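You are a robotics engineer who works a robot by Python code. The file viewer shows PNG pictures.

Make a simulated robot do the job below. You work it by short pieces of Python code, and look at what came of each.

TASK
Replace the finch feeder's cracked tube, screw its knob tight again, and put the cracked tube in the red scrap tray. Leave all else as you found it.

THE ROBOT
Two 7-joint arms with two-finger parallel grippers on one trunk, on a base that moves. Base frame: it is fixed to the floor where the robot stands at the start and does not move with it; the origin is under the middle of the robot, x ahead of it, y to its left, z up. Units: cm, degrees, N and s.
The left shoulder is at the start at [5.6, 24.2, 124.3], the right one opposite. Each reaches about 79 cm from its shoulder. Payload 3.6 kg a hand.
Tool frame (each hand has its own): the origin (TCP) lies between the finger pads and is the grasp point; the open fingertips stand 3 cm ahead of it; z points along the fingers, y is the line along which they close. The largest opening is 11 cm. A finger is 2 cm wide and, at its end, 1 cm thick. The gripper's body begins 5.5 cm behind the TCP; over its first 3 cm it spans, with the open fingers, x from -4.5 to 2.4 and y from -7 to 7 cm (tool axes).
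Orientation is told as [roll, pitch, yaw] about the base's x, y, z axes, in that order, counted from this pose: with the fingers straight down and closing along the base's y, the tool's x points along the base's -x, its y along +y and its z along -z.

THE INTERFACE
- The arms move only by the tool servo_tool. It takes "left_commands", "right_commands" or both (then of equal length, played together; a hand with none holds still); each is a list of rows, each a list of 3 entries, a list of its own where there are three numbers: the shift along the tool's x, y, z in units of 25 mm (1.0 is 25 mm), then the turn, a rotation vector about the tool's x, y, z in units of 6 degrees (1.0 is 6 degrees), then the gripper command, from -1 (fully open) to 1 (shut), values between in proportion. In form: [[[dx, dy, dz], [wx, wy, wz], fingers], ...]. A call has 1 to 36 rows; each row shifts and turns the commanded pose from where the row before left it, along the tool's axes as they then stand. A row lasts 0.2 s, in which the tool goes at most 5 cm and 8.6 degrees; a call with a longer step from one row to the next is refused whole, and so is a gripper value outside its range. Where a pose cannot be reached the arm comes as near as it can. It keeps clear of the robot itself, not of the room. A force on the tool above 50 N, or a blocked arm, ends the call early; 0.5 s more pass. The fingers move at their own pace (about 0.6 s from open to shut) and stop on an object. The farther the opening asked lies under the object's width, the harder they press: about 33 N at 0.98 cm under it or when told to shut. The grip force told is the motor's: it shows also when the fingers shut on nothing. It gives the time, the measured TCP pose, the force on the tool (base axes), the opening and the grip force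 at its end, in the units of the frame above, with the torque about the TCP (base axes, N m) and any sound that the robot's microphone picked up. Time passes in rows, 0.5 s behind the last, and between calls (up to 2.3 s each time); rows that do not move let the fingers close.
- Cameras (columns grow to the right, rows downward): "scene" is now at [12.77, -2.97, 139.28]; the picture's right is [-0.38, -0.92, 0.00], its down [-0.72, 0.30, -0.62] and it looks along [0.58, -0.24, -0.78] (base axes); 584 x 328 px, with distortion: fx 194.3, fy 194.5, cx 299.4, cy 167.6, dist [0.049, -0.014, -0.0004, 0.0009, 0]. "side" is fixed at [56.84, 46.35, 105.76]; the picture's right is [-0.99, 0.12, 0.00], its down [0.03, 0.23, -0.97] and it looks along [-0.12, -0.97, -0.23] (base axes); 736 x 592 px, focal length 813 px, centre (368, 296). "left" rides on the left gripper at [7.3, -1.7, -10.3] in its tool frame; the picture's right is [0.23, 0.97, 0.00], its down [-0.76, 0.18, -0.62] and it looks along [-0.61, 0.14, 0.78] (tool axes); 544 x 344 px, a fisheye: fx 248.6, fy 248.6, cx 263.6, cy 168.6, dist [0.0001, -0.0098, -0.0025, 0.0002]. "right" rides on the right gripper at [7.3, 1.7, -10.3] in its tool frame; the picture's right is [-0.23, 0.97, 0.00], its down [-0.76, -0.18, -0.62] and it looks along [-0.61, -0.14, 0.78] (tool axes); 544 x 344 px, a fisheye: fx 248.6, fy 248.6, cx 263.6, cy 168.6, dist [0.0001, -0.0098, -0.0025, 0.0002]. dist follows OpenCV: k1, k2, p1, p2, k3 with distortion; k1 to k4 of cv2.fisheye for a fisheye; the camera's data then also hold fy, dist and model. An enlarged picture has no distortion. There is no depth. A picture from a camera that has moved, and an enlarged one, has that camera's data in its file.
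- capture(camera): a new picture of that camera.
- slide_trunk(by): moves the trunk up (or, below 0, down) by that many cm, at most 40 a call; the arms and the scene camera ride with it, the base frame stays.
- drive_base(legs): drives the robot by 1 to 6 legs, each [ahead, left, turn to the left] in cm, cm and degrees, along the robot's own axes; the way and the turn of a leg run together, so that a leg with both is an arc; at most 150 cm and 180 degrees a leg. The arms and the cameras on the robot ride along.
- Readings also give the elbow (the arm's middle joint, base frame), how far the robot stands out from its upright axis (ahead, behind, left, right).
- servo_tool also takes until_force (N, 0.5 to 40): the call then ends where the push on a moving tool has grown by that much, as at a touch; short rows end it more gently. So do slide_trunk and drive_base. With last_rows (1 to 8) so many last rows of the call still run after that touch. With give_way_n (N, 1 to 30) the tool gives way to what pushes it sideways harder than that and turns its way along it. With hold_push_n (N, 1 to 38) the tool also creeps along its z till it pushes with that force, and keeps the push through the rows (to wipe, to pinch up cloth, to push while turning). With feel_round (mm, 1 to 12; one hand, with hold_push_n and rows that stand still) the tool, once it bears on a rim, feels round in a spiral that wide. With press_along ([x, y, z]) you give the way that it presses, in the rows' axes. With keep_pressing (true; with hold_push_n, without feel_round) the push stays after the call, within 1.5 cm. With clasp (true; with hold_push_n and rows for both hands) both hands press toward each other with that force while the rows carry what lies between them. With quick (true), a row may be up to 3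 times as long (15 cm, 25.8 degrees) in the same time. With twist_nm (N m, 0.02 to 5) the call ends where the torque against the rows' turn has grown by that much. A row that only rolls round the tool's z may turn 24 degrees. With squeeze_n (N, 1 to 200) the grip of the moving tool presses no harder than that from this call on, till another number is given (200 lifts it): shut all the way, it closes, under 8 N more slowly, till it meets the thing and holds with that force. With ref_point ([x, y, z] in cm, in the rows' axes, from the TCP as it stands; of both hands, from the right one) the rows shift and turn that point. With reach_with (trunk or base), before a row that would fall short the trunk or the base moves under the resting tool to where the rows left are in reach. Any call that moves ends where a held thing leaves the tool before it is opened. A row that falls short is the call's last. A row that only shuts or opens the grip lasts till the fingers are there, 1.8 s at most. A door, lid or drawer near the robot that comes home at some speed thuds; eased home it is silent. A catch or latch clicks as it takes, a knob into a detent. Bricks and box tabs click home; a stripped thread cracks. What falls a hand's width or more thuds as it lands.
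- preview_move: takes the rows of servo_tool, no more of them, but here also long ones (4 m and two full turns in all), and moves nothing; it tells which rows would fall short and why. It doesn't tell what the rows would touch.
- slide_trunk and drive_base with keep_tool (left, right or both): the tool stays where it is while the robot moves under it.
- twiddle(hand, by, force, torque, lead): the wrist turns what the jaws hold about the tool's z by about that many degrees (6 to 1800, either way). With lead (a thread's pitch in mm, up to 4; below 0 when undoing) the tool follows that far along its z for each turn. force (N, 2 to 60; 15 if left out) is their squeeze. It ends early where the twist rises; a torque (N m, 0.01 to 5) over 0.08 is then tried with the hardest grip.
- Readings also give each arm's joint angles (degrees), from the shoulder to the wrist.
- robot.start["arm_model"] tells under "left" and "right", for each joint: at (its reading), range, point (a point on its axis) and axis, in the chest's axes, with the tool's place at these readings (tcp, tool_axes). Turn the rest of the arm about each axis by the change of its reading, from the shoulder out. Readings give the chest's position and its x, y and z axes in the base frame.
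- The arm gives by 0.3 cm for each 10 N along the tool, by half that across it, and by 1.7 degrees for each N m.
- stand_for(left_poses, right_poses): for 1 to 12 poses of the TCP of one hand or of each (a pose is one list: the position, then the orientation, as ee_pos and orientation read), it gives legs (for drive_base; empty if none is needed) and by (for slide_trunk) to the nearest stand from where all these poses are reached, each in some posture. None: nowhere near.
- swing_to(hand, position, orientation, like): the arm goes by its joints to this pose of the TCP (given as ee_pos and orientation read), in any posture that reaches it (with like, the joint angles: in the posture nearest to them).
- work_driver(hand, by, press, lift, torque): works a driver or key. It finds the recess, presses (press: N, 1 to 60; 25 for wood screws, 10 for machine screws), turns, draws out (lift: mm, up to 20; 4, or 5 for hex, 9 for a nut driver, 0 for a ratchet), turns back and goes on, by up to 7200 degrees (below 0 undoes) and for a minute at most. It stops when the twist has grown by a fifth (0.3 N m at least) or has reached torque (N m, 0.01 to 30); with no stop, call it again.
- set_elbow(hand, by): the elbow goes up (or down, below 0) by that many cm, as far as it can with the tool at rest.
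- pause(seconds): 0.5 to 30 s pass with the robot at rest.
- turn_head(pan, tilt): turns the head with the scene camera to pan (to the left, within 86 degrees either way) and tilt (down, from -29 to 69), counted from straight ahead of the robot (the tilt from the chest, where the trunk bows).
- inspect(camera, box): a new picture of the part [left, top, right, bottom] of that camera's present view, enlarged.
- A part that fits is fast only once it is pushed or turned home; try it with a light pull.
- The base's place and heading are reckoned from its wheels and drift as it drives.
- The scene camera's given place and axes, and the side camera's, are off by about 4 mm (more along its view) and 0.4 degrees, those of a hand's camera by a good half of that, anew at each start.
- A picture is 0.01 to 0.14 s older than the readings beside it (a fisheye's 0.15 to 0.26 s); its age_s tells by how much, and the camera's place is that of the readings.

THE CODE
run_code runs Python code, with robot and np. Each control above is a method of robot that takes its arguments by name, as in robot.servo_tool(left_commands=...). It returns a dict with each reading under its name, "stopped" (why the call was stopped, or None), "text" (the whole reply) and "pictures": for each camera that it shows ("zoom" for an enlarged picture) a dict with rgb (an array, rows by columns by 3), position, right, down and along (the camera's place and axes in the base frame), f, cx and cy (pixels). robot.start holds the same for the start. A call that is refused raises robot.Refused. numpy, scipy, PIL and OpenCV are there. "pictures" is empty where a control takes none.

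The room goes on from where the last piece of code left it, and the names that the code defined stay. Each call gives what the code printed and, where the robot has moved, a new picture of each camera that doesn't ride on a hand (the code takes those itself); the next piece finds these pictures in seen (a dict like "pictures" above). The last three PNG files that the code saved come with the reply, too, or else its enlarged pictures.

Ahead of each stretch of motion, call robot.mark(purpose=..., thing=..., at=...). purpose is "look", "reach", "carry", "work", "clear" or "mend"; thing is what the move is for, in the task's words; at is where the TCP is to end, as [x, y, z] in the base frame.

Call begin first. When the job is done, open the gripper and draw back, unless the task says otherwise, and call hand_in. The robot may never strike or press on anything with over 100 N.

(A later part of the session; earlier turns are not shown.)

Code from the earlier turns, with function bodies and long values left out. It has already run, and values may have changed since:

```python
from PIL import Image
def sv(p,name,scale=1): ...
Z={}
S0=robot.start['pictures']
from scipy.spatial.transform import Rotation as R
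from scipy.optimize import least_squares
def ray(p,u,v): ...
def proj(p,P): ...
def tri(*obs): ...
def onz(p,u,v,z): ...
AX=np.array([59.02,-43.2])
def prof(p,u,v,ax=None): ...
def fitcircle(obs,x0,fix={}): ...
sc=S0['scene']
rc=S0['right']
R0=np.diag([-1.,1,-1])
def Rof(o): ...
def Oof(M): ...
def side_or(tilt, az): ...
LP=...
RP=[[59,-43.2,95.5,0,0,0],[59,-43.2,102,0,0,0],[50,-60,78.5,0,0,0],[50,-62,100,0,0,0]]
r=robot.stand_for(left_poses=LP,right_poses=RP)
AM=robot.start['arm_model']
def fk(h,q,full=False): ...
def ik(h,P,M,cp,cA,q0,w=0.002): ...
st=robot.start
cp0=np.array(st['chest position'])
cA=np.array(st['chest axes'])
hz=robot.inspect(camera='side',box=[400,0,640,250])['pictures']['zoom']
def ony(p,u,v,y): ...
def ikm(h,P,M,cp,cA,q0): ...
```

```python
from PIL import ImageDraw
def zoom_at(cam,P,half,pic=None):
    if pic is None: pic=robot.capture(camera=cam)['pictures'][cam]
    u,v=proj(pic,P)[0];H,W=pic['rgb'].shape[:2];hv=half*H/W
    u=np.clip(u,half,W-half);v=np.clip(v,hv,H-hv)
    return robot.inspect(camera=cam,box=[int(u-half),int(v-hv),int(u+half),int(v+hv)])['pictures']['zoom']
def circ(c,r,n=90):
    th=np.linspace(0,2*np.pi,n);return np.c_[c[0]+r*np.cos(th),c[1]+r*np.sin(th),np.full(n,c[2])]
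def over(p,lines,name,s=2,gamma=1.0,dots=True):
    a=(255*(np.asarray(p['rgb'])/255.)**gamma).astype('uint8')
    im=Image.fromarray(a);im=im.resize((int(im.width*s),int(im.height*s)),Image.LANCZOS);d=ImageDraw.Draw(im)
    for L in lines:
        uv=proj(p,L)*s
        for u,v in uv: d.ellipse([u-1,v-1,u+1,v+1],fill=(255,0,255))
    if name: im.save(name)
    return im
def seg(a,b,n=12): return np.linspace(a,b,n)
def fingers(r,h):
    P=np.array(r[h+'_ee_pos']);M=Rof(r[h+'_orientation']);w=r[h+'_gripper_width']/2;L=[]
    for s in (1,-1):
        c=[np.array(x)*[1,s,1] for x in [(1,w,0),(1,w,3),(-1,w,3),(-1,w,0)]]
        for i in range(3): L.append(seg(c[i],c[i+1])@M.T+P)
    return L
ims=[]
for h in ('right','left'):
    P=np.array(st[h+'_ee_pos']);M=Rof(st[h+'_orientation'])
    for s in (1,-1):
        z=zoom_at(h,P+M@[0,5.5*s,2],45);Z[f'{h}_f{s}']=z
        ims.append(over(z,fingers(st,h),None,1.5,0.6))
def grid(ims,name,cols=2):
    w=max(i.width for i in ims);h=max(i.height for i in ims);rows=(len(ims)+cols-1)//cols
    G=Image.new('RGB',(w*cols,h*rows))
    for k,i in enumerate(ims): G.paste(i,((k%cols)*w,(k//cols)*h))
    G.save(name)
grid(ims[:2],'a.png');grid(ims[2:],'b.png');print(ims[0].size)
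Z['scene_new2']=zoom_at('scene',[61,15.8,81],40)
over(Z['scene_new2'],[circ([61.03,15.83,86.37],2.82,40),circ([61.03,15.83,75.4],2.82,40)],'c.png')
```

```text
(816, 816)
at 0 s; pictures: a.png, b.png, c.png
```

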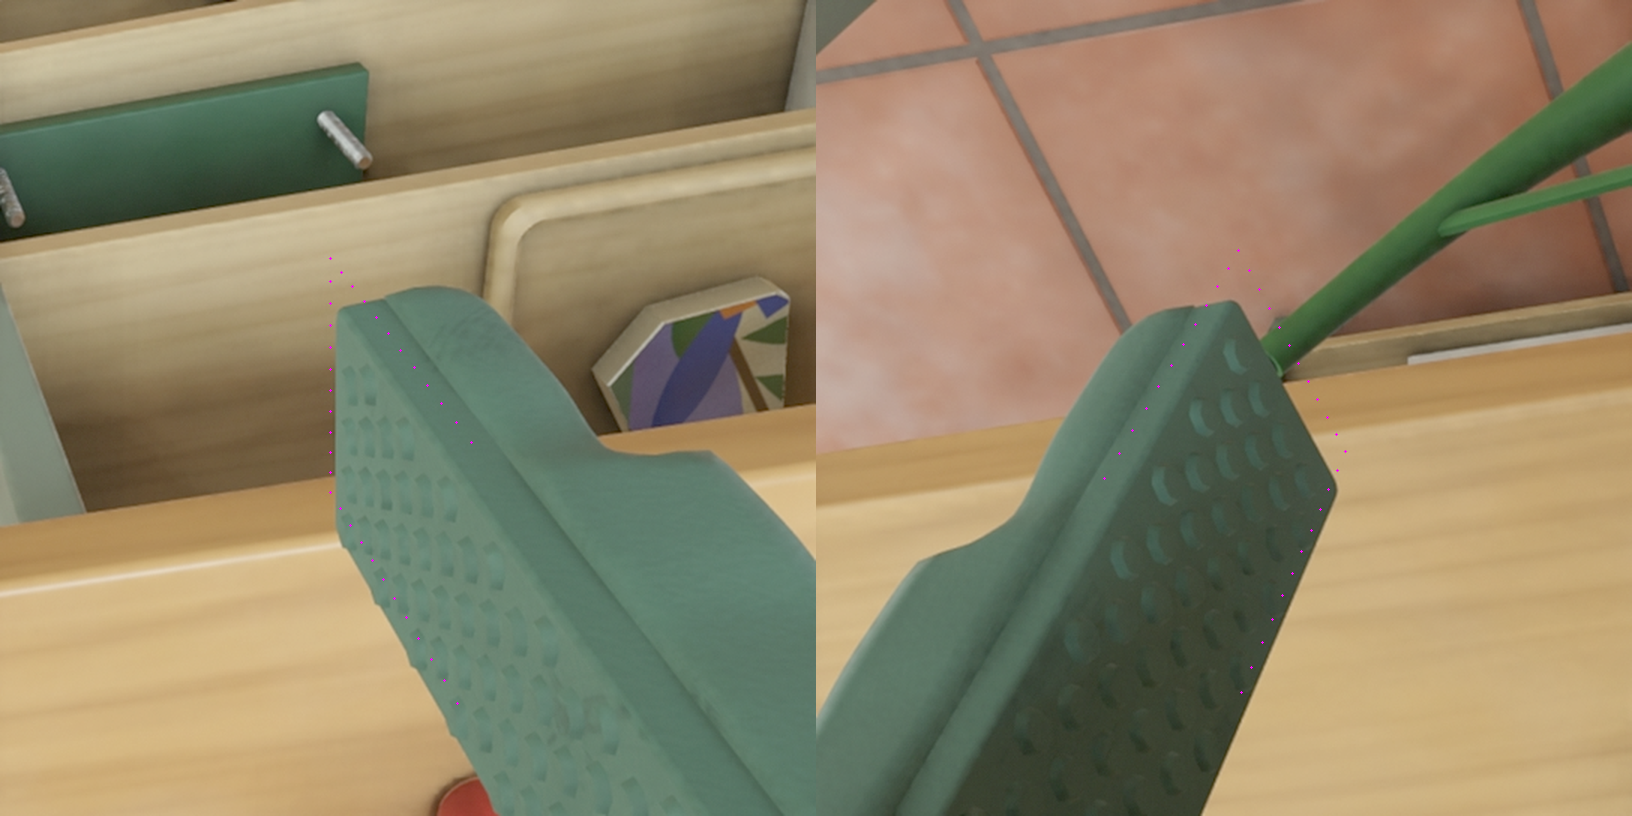

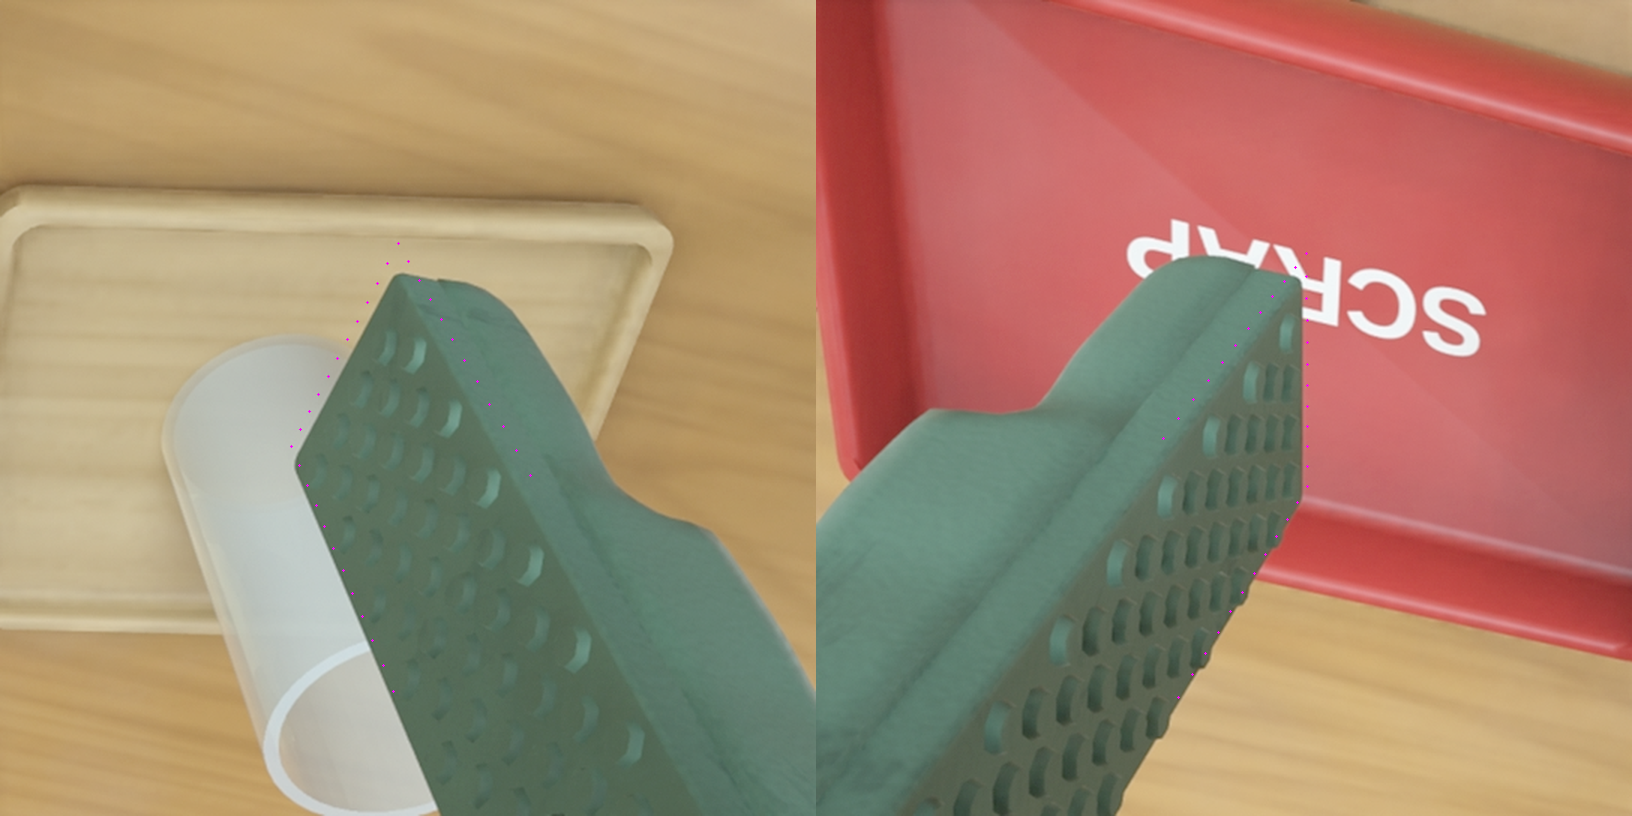

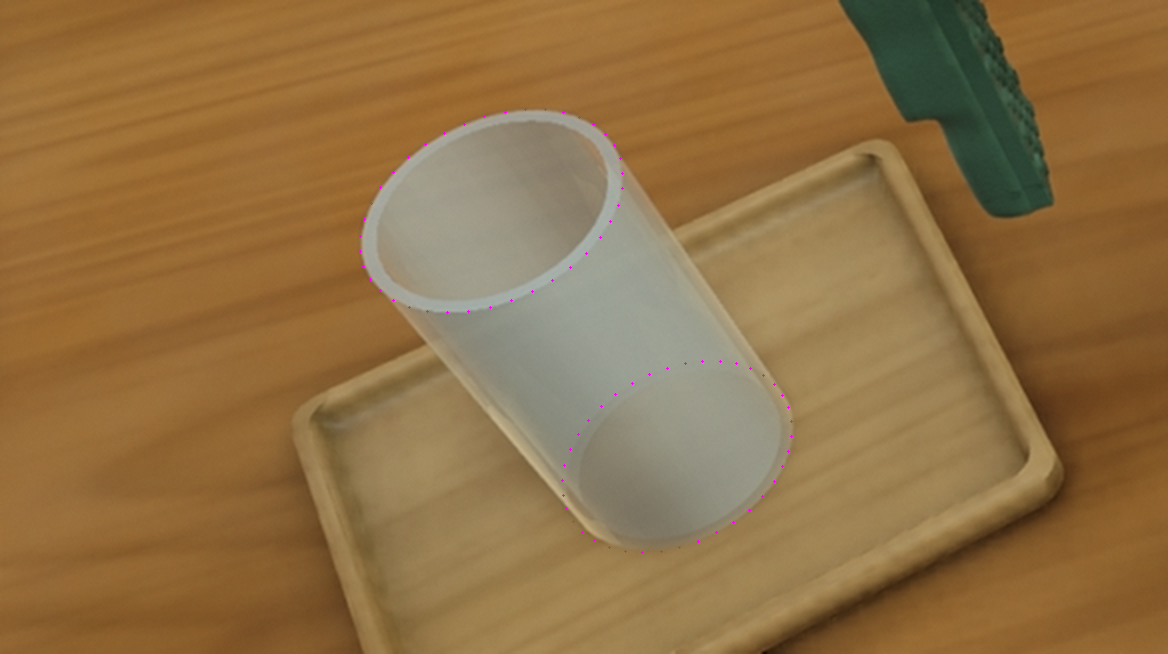

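```python
CO={}
for h,pts in (('right',{(1,1):(338,305),(-1,1):(336,535),(1,-1):(417,297),(-1,-1):(523,489)}),('left',{(1,1):(399,270),(-1,1):(293,465),(1,-1):(485,274),(-1,-1):(486,500)})):
    P=np.array(st[h+'_ee_pos']);M=Rof(st[h+'_orientation'])
    def res(x):
        o=[]
        for (a,s),uv in pts.items():
            p=dict(Z[f'{h}_f{s}']);p['position']=p['position']+M@x[:3]
            o+=list(proj(p,P+M@[a*x[3],5.5*s,3])[0]*1.5-uv)
        return np.array(o)
    s=least_squares(res,[0,0,0,1]);CO[h]=s.x[:3];print(h,s.x,s.fun)
def show(r,hs=('left','right')):
    global last
    last=r
    print('t',r['time_s'],'stopped',r['stopped'])
    for h in hs:
        if h+'_ee_pos' in r: print(' ',h,r[h+'_ee_pos'],r[h+'_orientation'],'F',r[h+'_contact_force'],'M',r[h+'_moment'],'w',r[h+'_gripper_width'],r[h+'_gripper_force'],'q',r[h+'_joint angles'])
robot.mark(purpose='reach',thing='finch feeder',at=[50,-36.6,105.5])
r=robot.drive_base(legs=[[6,-33,0]]);print(r['text']);last=r
```

```text
right [0.17 0.04 0.37 0.98] [-0.97 -0.33  0.49 -2.52  0.43  0.16  0.13  2.86]
left [ 0.09 -0.01  0.15  0.97] [-0.13 -2.56  1.08 -1.83 -0.49  2.14 -0.38  2.1 ]
time_s: 2.8
left_ee_pos: [50.12, -36.96, 105.47]
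left_orientation: [0.0, 0.0, -0.3]
left_contact_force: [-0.5, 0.3, 0.6]
left_moment: [0.0, -0.03, -0.01]
left_gripper_width: 10.98
left_gripper_force: 0.0
left_joint angles: [93.4, 5.7, -86.7, 87.3, -130.0, 113.7, -136.0]
left_elbow: [43.1, -8.97, 122.76]
right_ee_pos: [36.45, -72.1, 95.54]
right_orientation: [0.1, 0.1, -0.2]
right_contact_force: [0.8, 0.3, -0.5]
right_moment: [0.04, 0.0, -0.05]
right_gripper_width: 11.04
right_gripper_force: 0.0
right_joint angles: [-18.5, 95.4, 0.1, 130.5, -125.6, 81.1, -159.1]
right_elbow: [15.29, -88.03, 125.68]
trunk travel left (down, up): [-35.8, 40.5]
robot x, y, heading: [5.95, -33.27, -0.5]
stands out: [50.0, 29.9, 30.7, 62.3]
chest position: [9.65, -33.09, 124.51]
chest axes: [[0.9949, -0.0057, -0.1006], [0.0058, 1.0, 0.0006], [0.1006, -0.0012, 0.9949]]
head pan, tilt: [-22.6, 51.4]
at 3 s; pictures: scene, side
```

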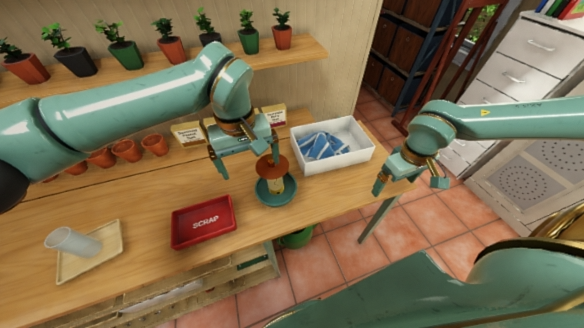

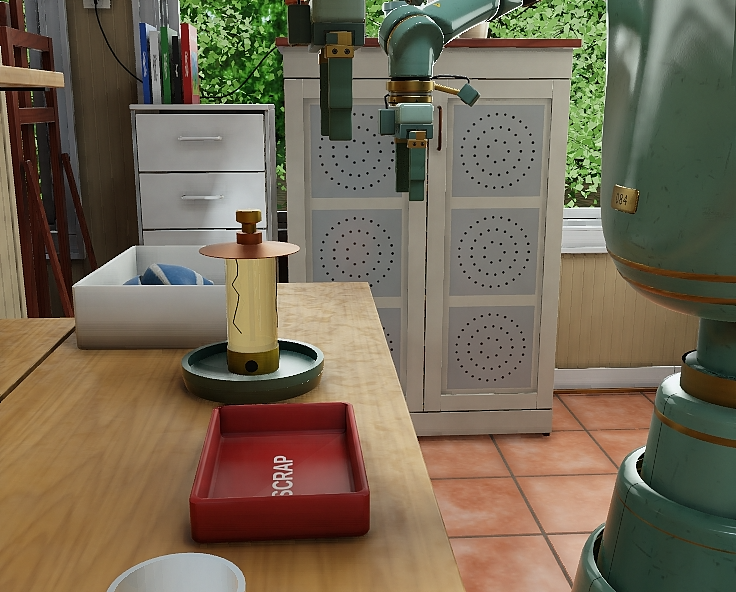

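```python
def corr(p,h,r=None):
    r=last if r is None else r
    p=dict(p);p['position']=p['position']+Rof(r[h+'_orientation'])@CO[h];return p
def feeder(ax,parts='all',dz=0):
    L=[]
    for z,rr in [(94.55,1.4),(93.4,1.4),(92.19,1.4),(90.97,1.4),(90.24,5.5),(79.17,2.92),(76.6,2.92),(77.77,8.02),(77.77,7.3)]:
        L.append(circ([ax[0],ax[1],z+dz],rr,int(20+rr*8)))
    return L
zl=corr(zoom_at('left',[59,-43.2,82],110),'left');Z['l1']=zl
over(zl,feeder(AX),'a.png',2)
zs=zoom_at('scene',[59,-43.2,85],45);Z['s1']=zs
over(zs,feeder(AX)+fingers(last,'left'),'b.png',2.5)
zd=robot.inspect(camera='side',box=[290,60,470,215])['pictures']['zoom'];Z['d1']=zd
over(zd,fingers(last,'left')+fingers(last,'right'),'c.png',1.5,0.6)
```

```text
at 3 s; pictures: a.png, b.png, c.png
```

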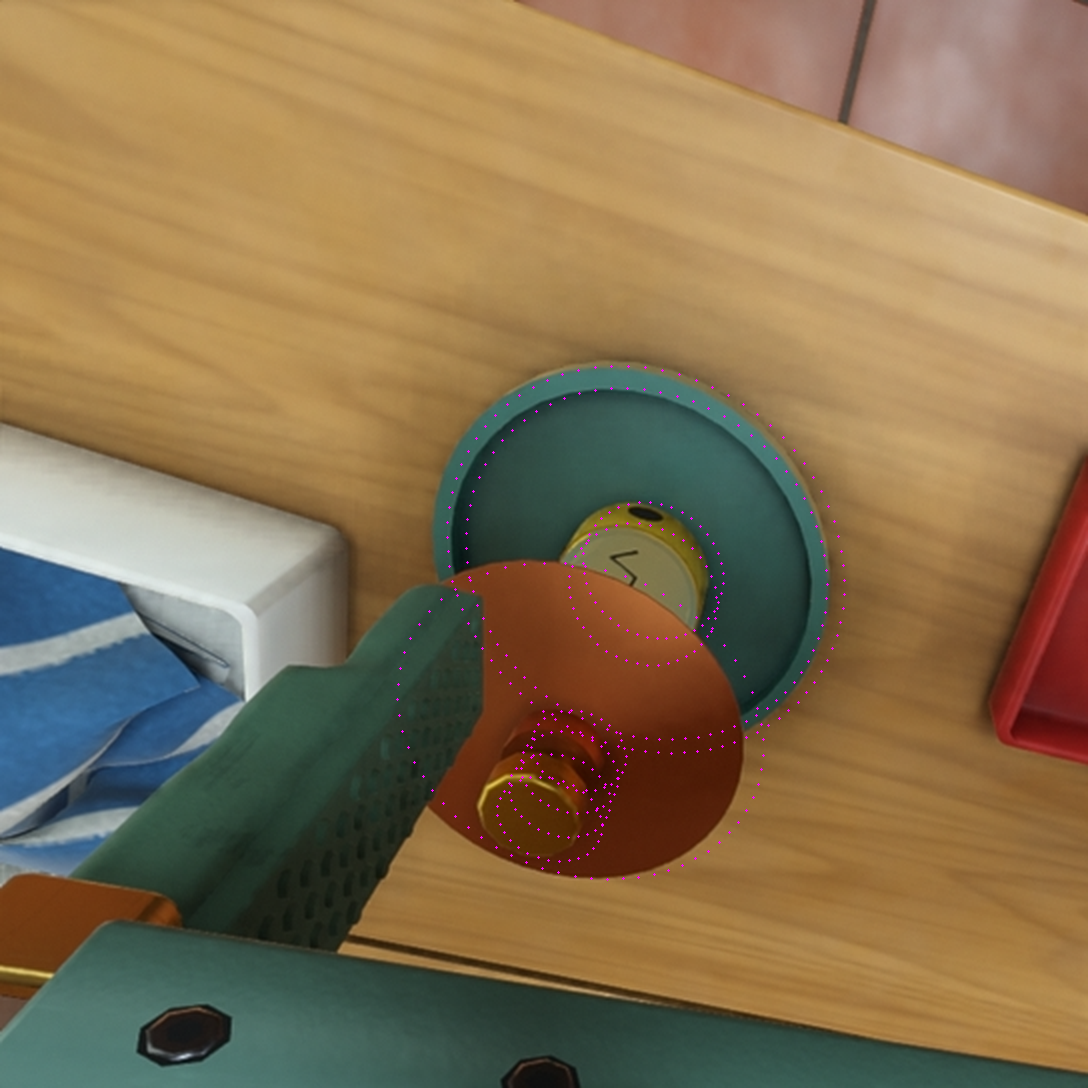

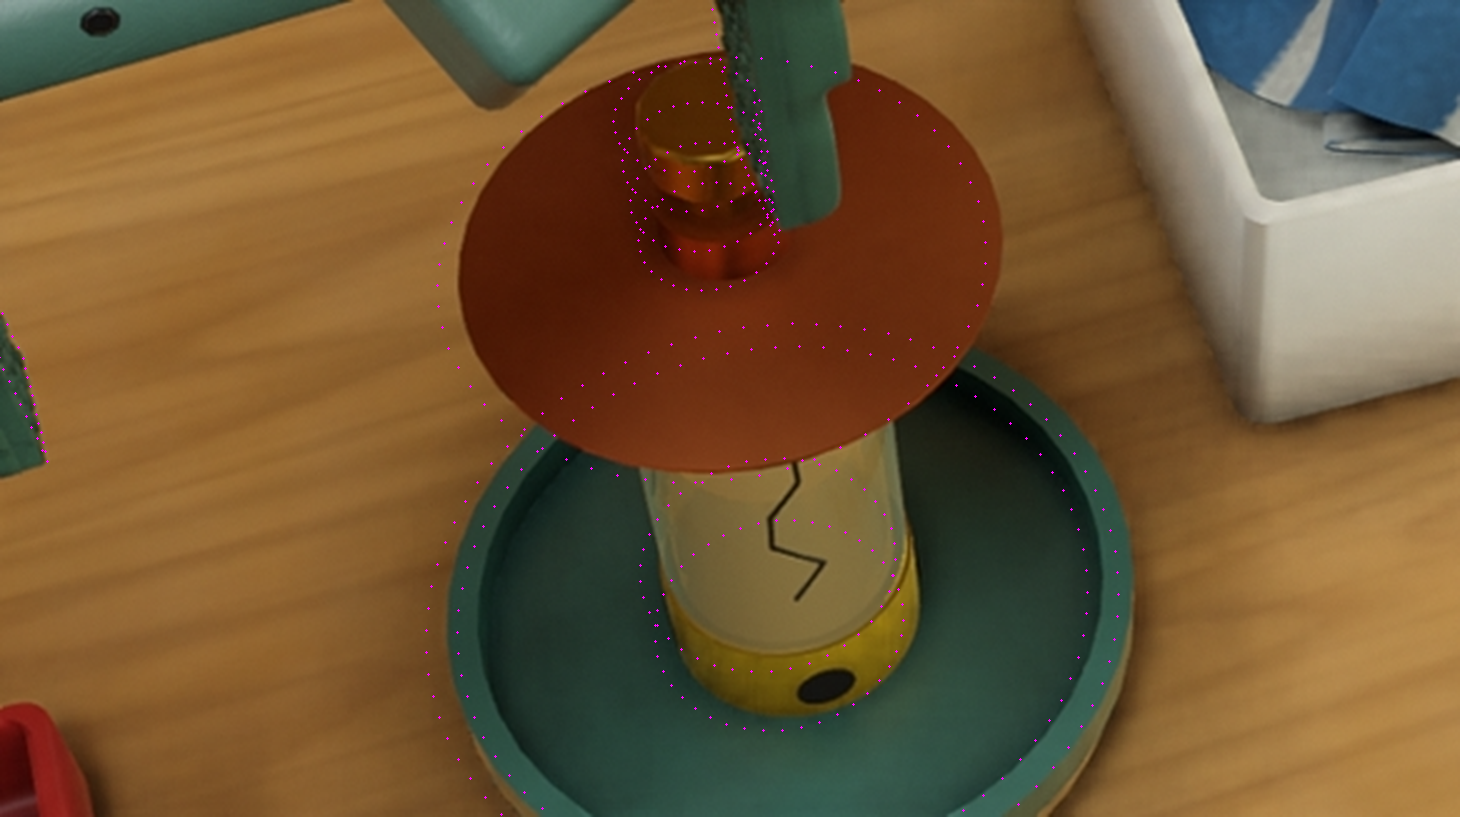

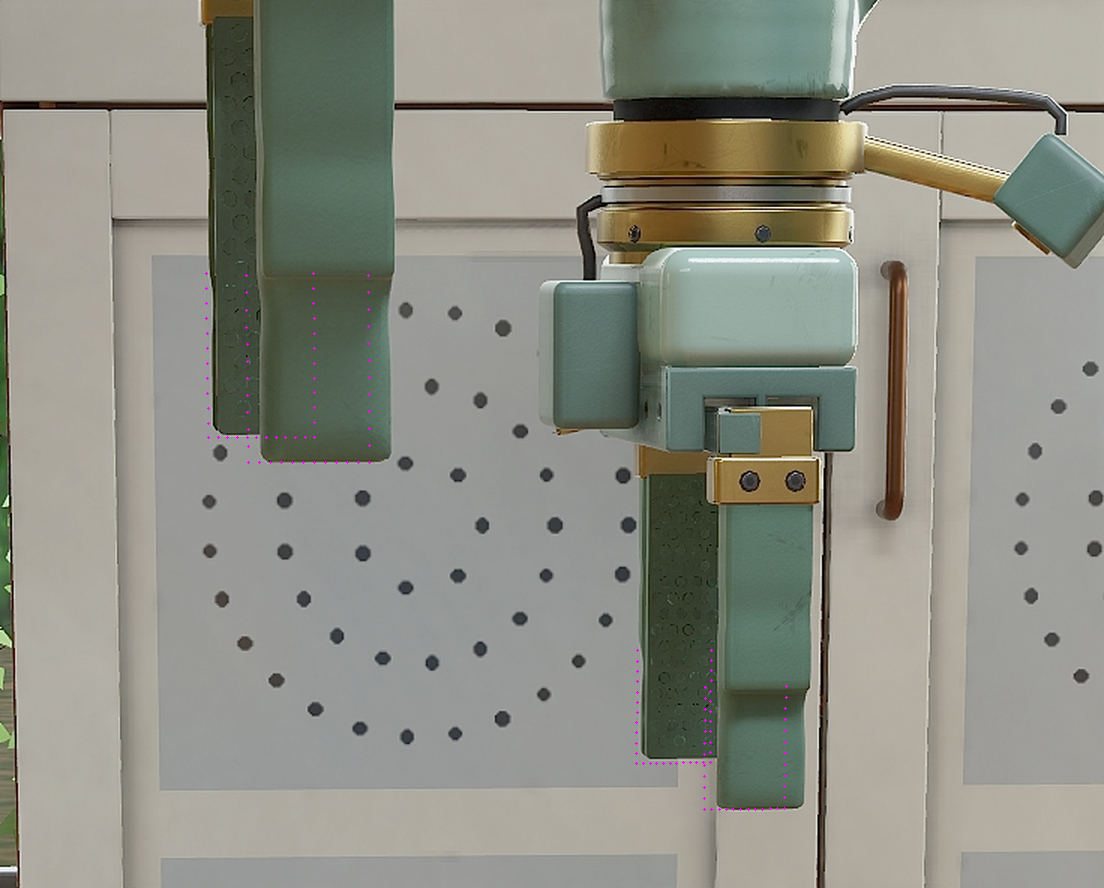

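```python
def sc_(pts,s): return [(u/s,v/s) for u,v in pts]
lroof=sc_([(440,583),(525,560),(640,590),(720,672),(744,750),(700,843),(595,878),(460,832)],2)
sroof=sc_([(458,280),(520,140),(700,51),(900,82),(1002,240),(940,385),(705,472),(540,425)],2.5)
print('roof L',fitcircle([(zl,lroof)],[59,-43.5,90.2,5.5],{'z':90.2}))
print('roof S',fitcircle([(zs,sroof)],[59,-43.5,90.2,5.5],{'z':90.2}))
print('knob L',fitcircle([(zl,sc_([(477,808),(520,772),(582,820),(540,857)],2))],[59,-43.5,94.5,1.4],{'z':94.5}))
print('dish L',fitcircle([(zl,sc_([(452,540),(500,432),(610,389),(740,440),(812,580),(780,680)],2))],[59,-43.5,77.75,7.3],{'z':77.75}))
print('side tips',ony(zd,326/1.5,461/1.5,-36.96+6.2),last['left_ee_pos'],ony(zd,761/1.5,808/1.5,-72.1+6.2),last['right_ee_pos'])
from scipy.interpolate import PchipInterpolator
from scipy.spatial.transform import Slerp
def gcmd(w): return float(np.clip(1-2*w/11,-1,1))
def pose(h,r=None):
    r=last if r is None else r
    return np.array(r[h+'_ee_pos'],float),Rof(r[h+'_orientation'])
def to_rows(Ps,Ms,gs):
    rows=[]
    for i in range(1,len(Ps)):
        d=Ms[i-1].T@(Ps[i]-Ps[i-1])/2.5;w=np.degrees(R.from_matrix(Ms[i-1].T@Ms[i]).as_rotvec())/6
        rows.append([d.tolist(),w.tolist(),float(gs[i])])
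    return rows
def path(h,wps,g0,g1=None,n=None,step=3.2,rstep=6.5,start=None,ret=False,ease=True):
    """smooth path through way points (pos, orientation or None)"""
    P0,M0=pose(h) if start is None else start
    Ps=[P0];Ms=[M0]
    for p,o in wps:
        Ps.append(np.array(p,float));Ms.append(Ms[-1] if o is None else (Rof(o) if np.shape(o)==(3,) else o))
    s=[0]
    for i in range(1,len(Ps)):
        s.append(s[-1]+max(np.linalg.norm(Ps[i]-Ps[i-1])/step,np.degrees(R.from_matrix(Ms[i-1].T@Ms[i]).magnitude())/rstep,1e-3))
    if n is None: n=max(2,int(np.ceil(s[-1]*(1.15 if ease else 1))))
    t=np.linspace(0,1,n+1)
    if ease:
        tt=np.linspace(0,1,400);v=np.minimum(1,0.25+np.minimum(tt,1-tt)/0.2*0.75);c=np.r_[0,np.cumsum((v[1:]+v[:-1])/2)];t=np.interp(t,tt,c/c[-1])
    ss=np.clip(t*s[-1],0,s[-1])
    PP=PchipInterpolator(s,np.array(Ps))(ss);MM=Slerp(s,R.from_matrix(Ms))(ss).as_matrix()
    g1=g0 if g1 is None else g1
    rows=to_rows(PP,MM,[g1]*(n+1) if g0 is None else np.interp(t,[0,0.6],[g0,g1]))
    return (rows,PP,MM) if ret else rows
AX=np.array([59.17,-43.65])
def hdir(az): return np.array([np.cos(np.radians(az)),np.sin(np.radians(az)),0])
for AZ in (-52,):
    H=np.r_[AX,79.6]-2.1*hdir(AZ)
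    rl=path('left',[(H-7*hdir(AZ)+[0,0,13],side_or(48,AZ+10)),(H-3.5*hdir(AZ)+[0,0,3],side_or(35,AZ)),(H,None)],-1,gcmd(8))
    print(len(rl),robot.preview_move(left_commands=rl)['text'])
rr=path('right',[([50,-56,101],[0,0,-55]),([*AX,99.5],[0,0,-90])],-1,gcmd(5))
print(len(rr),robot.preview_move(right_commands=rr))
```

```text
roof L ({'z': 90.2, 'x': 59.11, 'y': -43.81, 'r': 5.5}, 0.075)
roof S ({'z': 90.2, 'x': 59.15, 'y': -43.63, 'r': 5.52}, 0.055)
knob L ({'z': 94.5, 'x': 59.02, 'y': -43.76, 'r': 1.4}, 0.003)
dish L ({'z': 77.75, 'x': 59.13, 'y': -43.77, 'r': 7.24}, 0.067)
side tips [ 49.93 -30.76 102.53] [50.12, -36.96, 105.47] [ 36.17 -65.9   92.66] [36.45, -72.1, 95.54]
16 left hand would fall short: row 11, 12, 13, 14 (row 11: joint 5 at its end (1 is at the shoulder); short by 2.2 cm and 4.0 degrees; another posture of the arm reaches the last pose; with reach_with the robot looks for a place from which the rows are in reach)
16 {'stopped': None, 'text': 'right hand would fall short: row 12, 13, 14, 15, 16 (row 12: joint 1, 2 at its end (1 is at the shoulder); short by 0.8 cm and 2.0 degrees; another posture of the arm reaches the last pose; with reach_with the robot looks for a place from which the rows are in reach)', 'right hand would fall short': 'row 12, 13, 14, 15, 16 (row 12: joint 1, 2 at its end (1 is at the shoulder); short by 0.8 cm and 2.0 degrees; another posture of the arm reaches the last pose; with reach_with the robot looks for a place from which the rows are in reach)', 'pictures': {}}
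at 3 s; pictures: scene, side
```

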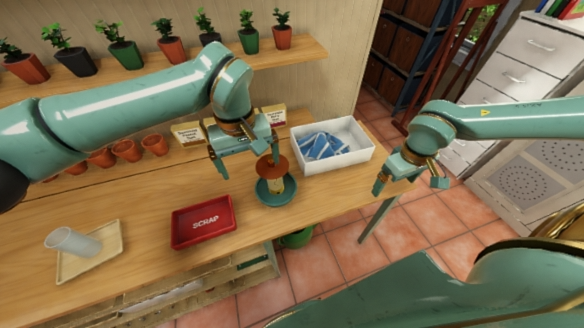

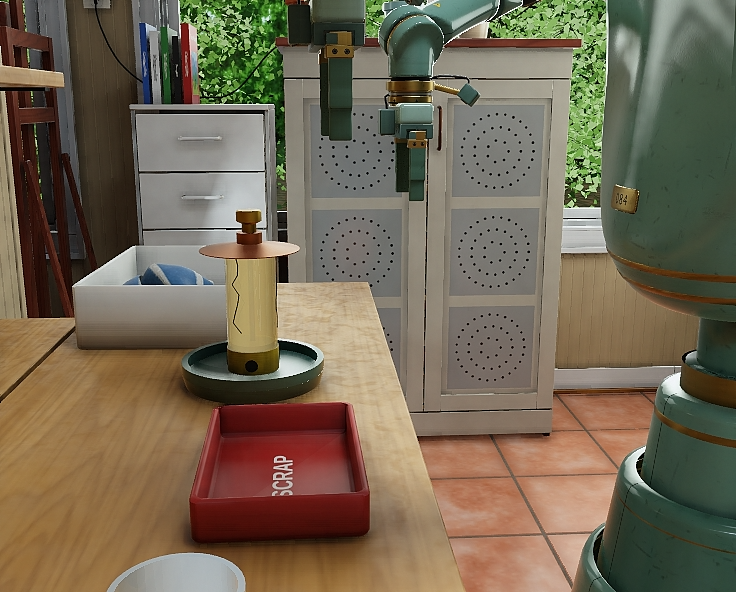

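```python
AX=np.array([59.15,-43.72])
def short(r): return r['text'][:230]
for TILT,AZ,AT,AN in ((35,-58,-45,-8),(37,-62,-52,-15),(37,-62,-62,-35),(37,-68,-68,-45)):
    H=np.r_[AX,79.6]-2.1*hdir(AZ)
    wp=[(H-8*hdir(AZ)+[0,0,13],side_or(52,AZ+10)),(H-3.5*hdir(AZ)+[0,0,3],side_or(TILT,AZ)),(H,None)]
    rl=path('left',wp,-1,gcmd(8))
    print(TILT,AZ,len(rl),short(robot.preview_move(left_commands=rl)))
    wp+=[([*AX,86],None),([*AX,103],None),([56,-17,95],side_or(TILT,AT)),([56,-17,82.5],None),([48,-8,92],None),([52,16,90],side_or(TILT,AN)),([61,15.4,83],None),([61,15.4,98],None),([*AX,104],side_or(TILT,AZ)),([*AX,87],None)]
    rl=path('left',wp,-1,n=36,ease=False)
    print('   all',short(robot.preview_move(left_commands=rl)))
cp=np.array(last['chest position']);cA=np.array(last['chest axes'])
def swingpath(h,q1,n=10):
    q0=np.array(last[h+'_joint angles'])
    for t in np.linspace(0,1,n+1):
        p,m,pts=fk(h,q0+(q1-q0)*t,True);print('   ',cA.T@p+cp,'z',(cA.T@m)[:,2],'x',(cA.T@m)[:,0],'el',(cA.T@pts[3]+cp).round(0))
q,e,el=ikm('right',[*AX,100],Rof([0,0,-90]),cp,cA,np.array([95,20,-100,80,-110,90,-60.]));print(q,e,el);swingpath('right',q)
AZ=-48;H=np.r_[AX,79.6]-2.1*hdir(AZ)
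q,e,el=ikm('left',H-9*hdir(AZ)+[0,0,9],Rof(side_or(35,AZ)),cp,cA,np.array([60,20,-80,90,5,-40,10.]));print(q,e,el);swingpath('left',q)
```

```text
35 -58 17 every row is in reach
   all every row is in reach
37 -62 17 every row is in reach
   all left hand would fall short: row 25, 26, 27, 28, 29 (row 25: joint 3, 5 at its end (1 is at the shoulder); short by 0.5 cm and 0.0 degrees; another posture of the arm reaches the last pose; with reach_with the robot looks for a pla
37 -62 17 every row is in reach
   all left hand would fall short: row 19, 20, 26, 27, 28, 29 (row 19: joint 3, 5 at its end (1 is at the shoulder); short by 1.9 cm and 2.0 degrees; another posture of the arm reaches the last pose; with reach_with the robot looks for a
37 -68 18 every row is in reach
   all left hand would fall short: row 19, 20, 21, 27, 28, 29, 30 (row 19: joint 3, 5 at its end (1 is at the shoulder); short by 4.8 cm and 4.0 degrees; another posture of the arm reaches the last pose; with reach_with the robot looks f
[  98.   21. -104.   80. -113.   93.  -60.] 0.0 [ 42. -66. 125.]
    [ 36.29 -72.03  95.65] z [-0.  0. -1.] x [-1.    0.01  0.  ] el [ 15. -88. 126.]
    [ 37.06 -72.24  93.89] z [-0.   0.1 -1. ] x [-0.95  0.32  0.03] el [ 14. -88. 122.]
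    [ 38.39 -70.65  91.92] z [-0.    0.21 -0.98] x [-0.83  0.54  0.12] el [ 14. -88. 118.]
    [ 40.37 -67.51  90.25] z [-0.02  0.31 -0.95] x [-0.69  0.68  0.24] el [ 16. -87. 114.]
    [ 42.83 -63.24  89.28] z [-0.04  0.4  -0.92] x [-0.56  0.75  0.35] el [ 19. -85. 112.]
    [ 45.46 -58.4   89.22] z [-0.08  0.45 -0.89] x [-0.45  0.78  0.43] el [ 23. -83. 110.]
    [ 48.01 -53.6   89.99] z [-0.13  0.45 -0.89] x [-0.35  0.81  0.46] el [ 28. -80. 110.]
    [ 50.42 -49.38  91.44] z [-0.16  0.4  -0.9 ] x [-0.28  0.86  0.43] el [ 33. -77. 112.]
    [ 52.85 -46.2   93.44] z [-0.16  0.3  -0.94] x [-0.21  0.92  0.33] el [ 37. -73. 115.]
    [ 55.57 -44.29  96.08] z [-0.11  0.16 -0.98] x [-0.12  0.98  0.18] el [ 40. -70. 119.]
    [ 58.79 -43.7   99.75] z [-0.01 -0.   -1.  ] x [-0.  1. -0.] el [ 42. -66. 125.]
[ 36.  24. -65. 104.  30. -50.  39.] 0.0 [28.  2. 99.]
    [ 50.06 -36.94 105.57] z [ 0.  0. -1.] x [-1.    0.01 -0.  ] el [ 43.  -9. 123.]
    [ 46.34 -40.73 103.94] z [-0.2  -0.26 -0.95] x [-0.96 -0.15  0.24] el [ 43.  -8. 120.]
    [ 43.02 -44.42 104.47] z [-0.36 -0.51 -0.78] x [-0.78 -0.28  0.55] el [ 42.  -7. 117.]
    [ 41.21 -47.4  106.73] z [-0.44 -0.73 -0.52] x [-0.43 -0.33  0.84] el [ 41.  -6. 114.]
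    [ 41.64 -49.19 109.62] z [-0.39 -0.89 -0.23] x [ 0.06 -0.27  0.96] el [ 40.  -5. 112.]
    [ 44.3  -49.53 111.66] z [-0.21 -0.98  0.02] x [ 0.57 -0.11  0.82] el [ 39.  -4. 109.]
    [ 48.35 -48.42 111.58] z [ 0.05 -0.99  0.15] x [0.9  0.11 0.41] el [ 37.  -3. 107.]
    [ 52.42 -46.11 108.7 ] z [ 0.33 -0.94  0.12] x [ 0.94  0.31 -0.13] el [ 35.  -2. 104.]
    [ 55.   -42.97 103.23] z [ 0.54 -0.84 -0.04] x [ 0.65  0.44 -0.61] el [ 33.  -1. 102.]
    [ 54.96 -39.44  96.12] z [ 0.62 -0.73 -0.3 ] x [ 0.15  0.48 -0.87] el [ 30.   0. 101.]
    [ 51.87 -35.83  88.79] z [ 0.55 -0.61 -0.57] x [-0.39  0.42 -0.82] el [28.  1. 99.]
at 3 s; pictures: scene, side
```

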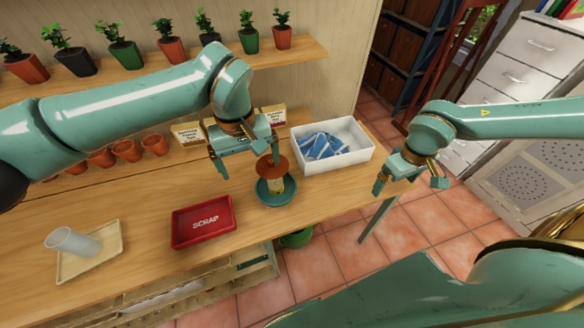

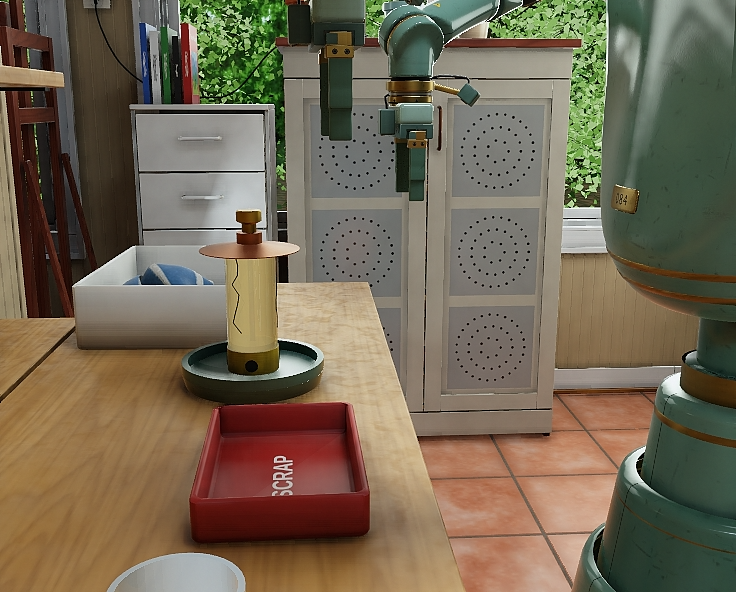

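```python
def boxpts(x,y,z,d=0.5):
    g=[np.linspace(a,b,max(2,int((b-a)/d)+1)) for a,b in (x,y,z)]
    P=np.array(np.meshgrid(*g)).reshape(3,-1).T
    m=np.zeros(len(P),bool)
    for i,(a,b) in enumerate((x,y,z)): m|=np.isclose(P[:,i],a)|np.isclose(P[:,i],b)
    return P[m]
def handpts(h,w):
    s=-1 if h=='left' else 1
    return {'fing':np.vstack([boxpts((-1,1),(w/2,w/2+1.1),(0,3)),boxpts((-1,1),(-w/2-1.1,-w/2),(0,3)),boxpts((-1.1,1.1),(w/2,w/2+1.8),(-5.5,0)),boxpts((-1.1,1.1),(-w/2-1.8,-w/2),(-5.5,0))]),
     'body':np.vstack([boxpts((-4.5,2.4),(-7,7),(-10.5,-5.5)),boxpts((-3.5,3.5),(-3.5,3.5),(-20,-10.5),1)]),
     'cam':boxpts((5.8,9),(s*1.9-2.2,s*1.9+2.2),(-13,-9.9))}
def sd_cyl(P,c,r,z0,z1):
    a=np.linalg.norm(P[:,:2]-c,axis=1)-r;b=np.maximum(z0-P[:,2],P[:,2]-z1)
    return np.where((a>0)&(b>0),np.hypot(a,b),np.maximum(a,b))
def sd_box(P,lo,hi):
    q=np.maximum(np.array(lo)-P,P-np.array(hi));return np.linalg.norm(np.maximum(q,0),axis=1)+np.minimum(q.max(1),0)
def sd_ring(P,c,r0,r1,z1):
    rr=np.linalg.norm(P[:,:2]-c,axis=1);a=np.maximum(r0-rr,rr-r1);b=P[:,2]-z1
    return np.where((a>0)&(b>0),np.hypot(a,b),np.maximum(a,b))
OB={'knob':lambda P:sd_cyl(P,AX,1.4,90,94.7),'roof':lambda P:sd_cyl(P,AX,5.5,90.1,90.7),'tube':lambda P:sd_cyl(P,AX,2.9,76,90.2),'floor':lambda P:sd_cyl(P,AX,8,75,76.6),'rim':lambda P:sd_ring(P,AX,7.25,8.05,77.8),'tray':lambda P:sd_box(P,[49.4,-27,70],[63.2,-7.8,78.5]),'wbox':lambda P:sd_box(P,[60,-86,70],[82,-56.5,83.4]),'table':lambda P:sd_box(P,[40,-95,70],[100,60,75])}
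def clear(h,PP,MM,ws,obs=None):
    out={};ws=np.broadcast_to(ws,len(PP))
    for i,(P,M,w) in enumerate(zip(PP,MM,ws)):
        for k,pts in handpts(h,w).items():
            W=pts@M.T+P
            for o,f in OB.items():
                if obs and o not in obs: continue
                d=float(f(W).min())
                if d<2.5 and d<out.get((k,o),(9,))[0]: out[(k,o)]=(round(d,2),i)
    return out
TILT,AZ=35,-58
H=np.r_[AX,79.6]-2.1*hdir(AZ)
PRE=H-5*hdir(AZ)+[0,0,3.2]
wpl=[(H-9.5*hdir(AZ)+[0,0,12],side_or(50,AZ+10)),(PRE,side_or(TILT,AZ))]
rl,PP,MM=path('left',wpl+[(H,None)],-1,gcmd(8.5),n=40,ret=True)
print(clear('left',PP,MM,9))
for wpr in ([([37,-60,97],[0,0,-20]),([47,-50,101],[0,0,-55]),([*AX,99.5],[0,0,-90])],[([38,-57,96],[0,0,-20]),([48,-49,100.5],[0,0,-55]),([*AX,99.5],[0,0,-90])],[([42,-68,94],[0,0,-20]),([52,-58,99],[0,0,-55]),([*AX,99.5],[0,0,-90])],[([50,-72,96],[0,0,-25]),([58,-58,99.5],[0,0,-55]),([*AX,99.5],[0,0,-90])]):
    rl=path('left',wpl,-1,gcmd(8.5),n=20);rr=path('right',wpr,-1,gcmd(5),n=20)
    print(short(robot.preview_move(left_commands=rl,right_commands=rr)))
q,e,el=ikm('right',[52,-58,103],Rof([0,0,-60]),cp,cA,np.array([85,40,-90,80,-110,90,-60.]));print(q,e,el);swingpath('right',q)
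```

```text
{('fing', 'rim'): (0.98, 40), ('cam', 'tray'): (1.36, 35), ('fing', 'tube'): (1.6, 38), ('fing', 'floor'): (0.46, 40), ('body', 'roof'): (2.16, 40), ('fing', 'table'): (2.06, 40), ('body', 'tube'): (1.12, 40)}
right hand would fall short: row 14, 15, 16, 17, 18, 19, 20 (row 14: joint 1, 2 at its end (1 is at the shoulder); short by 0.9 cm and 2.0 degrees; another posture of the arm reaches the last pose; with reach_with the robot looks 
right hand would fall short: row 14, 15, 16, 17, 18, 19, 20 (row 14: joint 1, 2 at its end (1 is at the shoulder); short by 1.6 cm and 4.0 degrees; another posture of the arm reaches the last pose; with reach_with the robot looks 
right hand would fall short: row 15, 16, 17, 18, 19, 20 (row 15: joint 1, 2 at its end (1 is at the shoulder); short by 1.1 cm and 2.0 degrees; another posture of the arm reaches the last pose; with reach_with the robot looks for 
right hand would fall short: row 14, 15, 16, 17, 18, 19 (row 14: joint 1, 2 at its end (1 is at the shoulder); short by 1.9 cm and 4.0 degrees; another posture of the arm reaches the last pose; with reach_with the robot looks for 
[ 102.   51. -102.  106. -118.   98.  -95.] 0.0 [ 33. -80. 126.]
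    [ 36.29 -72.03  95.65] z [-0.  0. -1.] x [-1.    0.01  0.  ] el [ 15. -88. 126.]
    [ 36.82 -72.18  95.2 ] z [ 0.    0.05 -1.  ] x [-0.98  0.21  0.01] el [ 14. -88. 124.]
    [ 37.73 -71.31  94.65] z [ 0.01  0.12 -0.99] x [-0.93  0.37  0.04] el [ 14. -88. 121.]
    [ 39.06 -69.62  94.22] z [ 0.01  0.18 -0.98] x [-0.87  0.49  0.09] el [ 15. -88. 119.]
    [ 40.73 -67.36  94.13] z [-0.    0.24 -0.97] x [-0.81  0.57  0.14] el [ 17. -87. 117.]
    [ 42.6  -64.82  94.49] z [-0.01  0.28 -0.96] x [-0.75  0.63  0.19] el [ 19. -87. 116.]
    [ 44.55 -62.32  95.33] z [-0.03  0.28 -0.96] x [-0.7   0.67  0.22] el [ 22. -85. 116.]
    [ 46.48 -60.17  96.62] z [-0.04  0.26 -0.96] x [-0.66  0.72  0.22] el [ 26. -84. 117.]
    [ 48.39 -58.65  98.33] z [-0.04  0.21 -0.98] x [-0.62  0.76  0.19] el [ 29. -83. 119.]
    [ 50.3  -57.97 100.5 ] z [-0.03  0.12 -0.99] x [-0.56  0.82  0.12] el [ 31. -81. 122.]
    [ 52.26 -58.26 103.23] z [ 0.    0.01 -1.  ] x [-0.49  0.87  0.01] el [ 33. -80. 126.]
at 3 s; pictures: scene, side
```

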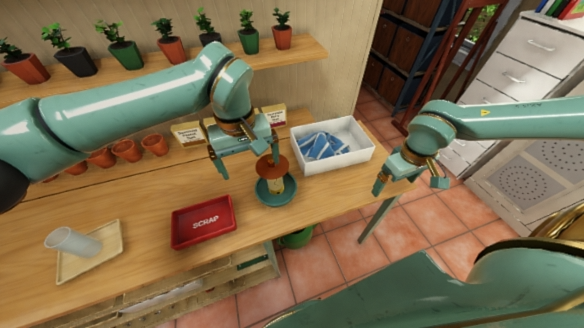

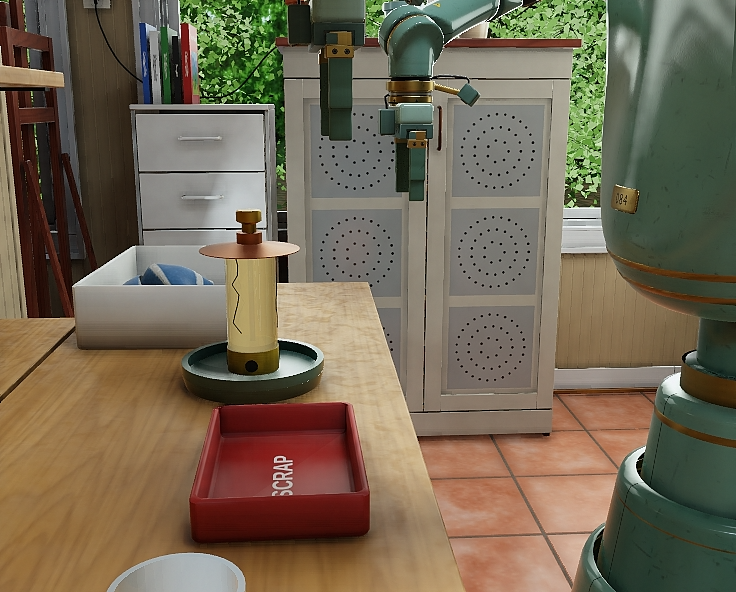

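```python
robot.mark(purpose='reach',thing="finch feeder's base",at=H.tolist())
rl=path('left',wpl,-1,gcmd(8.5))
r=robot.servo_tool(left_commands=rl);show(r);print(PRE,r['chest position'],r['pictures'].keys())
pl=corr(robot.capture(camera='left')['pictures']['left'],'left')
over(pl,feeder(AX)+fingers(last,'left'),'a.png',2.5,0.8)
```

```text
t 6.1 stopped None
  left [55.38, -37.6, 82.8] [0.1, -54.8, -58.2] F [-0.3, 0.7, -0.2] M [0.0, 0.0, 0.01] w 8.49 0.1 q [58.3, 20.6, -94.9, 81.6, -162.2, 19.9, -146.6]
  right [36.3, -72.0, 95.53] [0.0, 0.1, -0.2] F [1.2, 0.3, -0.3] M [-0.01, 0.02, 0.02] w 11.04 0.0 q [-18.5, 95.4, 0.1, 130.5, -125.6, 81.1, -159.1]
[ 55.39 -37.7   82.8 ] [9.77, -32.91, 124.52] dict_keys([])
at 6 s; pictures: scene, side, a.png
```

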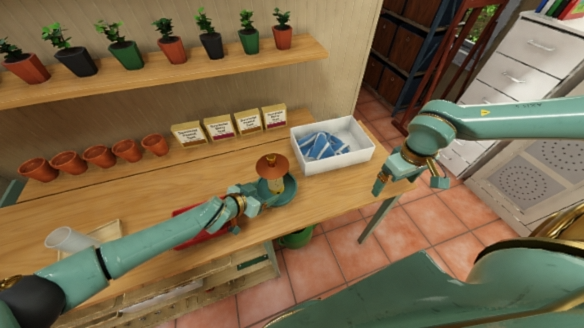

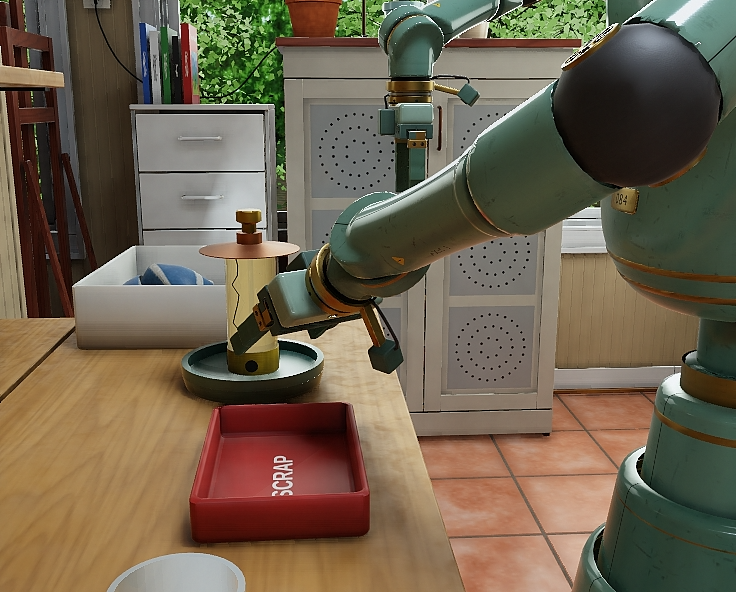

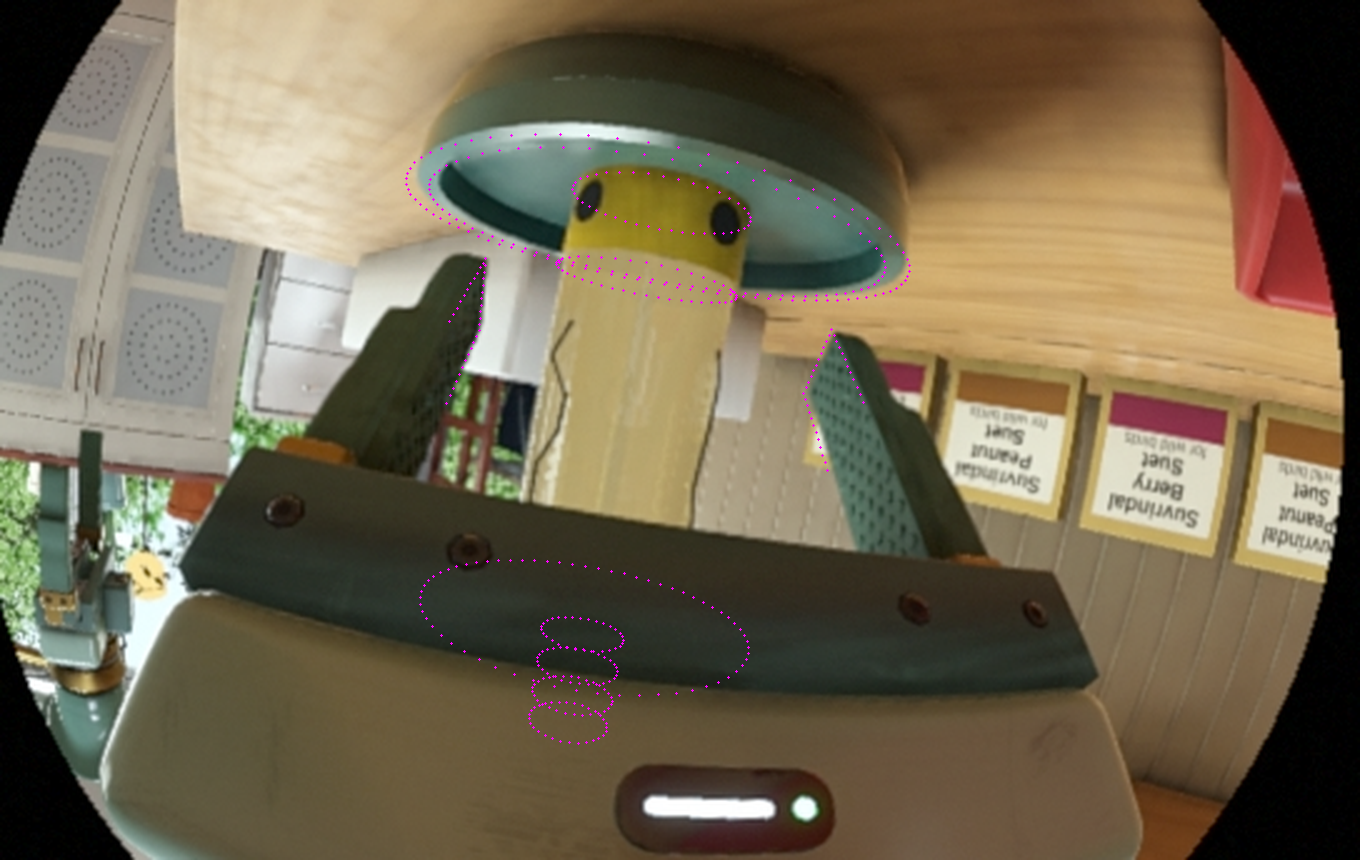

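```python
Z0=[[0,0,0],[0,0,0]]
def still(g,n=1): return [[[0,0,0],[0,0,0],g] for _ in range(n)]
rl=path('left',[(H,side_or(TILT,AZ))],gcmd(8.5),gcmd(7.5),n=6)
r=robot.servo_tool(left_commands=rl+still(gcmd(7.5))+still(1),squeeze_n=28);show(r)
def view(c=None,half=(110,45),lines=None,names=('a.png','b.png')):
    c=[*AX,85] if c is None else c
    a=zoom_at('side',np.array(c)-SO,half[0]);a=dict(a);a['position']=a['position']+SO
    b=zoom_at('scene',c,half[1])
    over(a,lines or [],names[0],1.5,0.8);over(b,lines or [],names[1],2,0.8)
    return a,b
SO=np.array([0.18,-0.45,-0.05])
a,b=view(lines=feeder(AX))
```

```text
t 9.5 stopped None
  left [58.06, -42.09, 79.67] [-0.4, -55.1, -57.5] F [1.0, 1.5, 0.0] M [0.04, 0.01, 0.04] w 5.7 26.0 q [59.0, 7.9, -98.9, 61.6, -154.8, 10.4, -145.5]
  right [36.32, -72.0, 95.52] [0.0, 0.1, -0.2] F [0.0, 0.5, 0.3] M [0.02, 0.01, -0.01] w 11.04 0.1 q [-18.5, 95.4, 0.1, 130.5, -125.6, 81.1, -159.1]
at 10 s; pictures: scene, side, a.png, b.png
```

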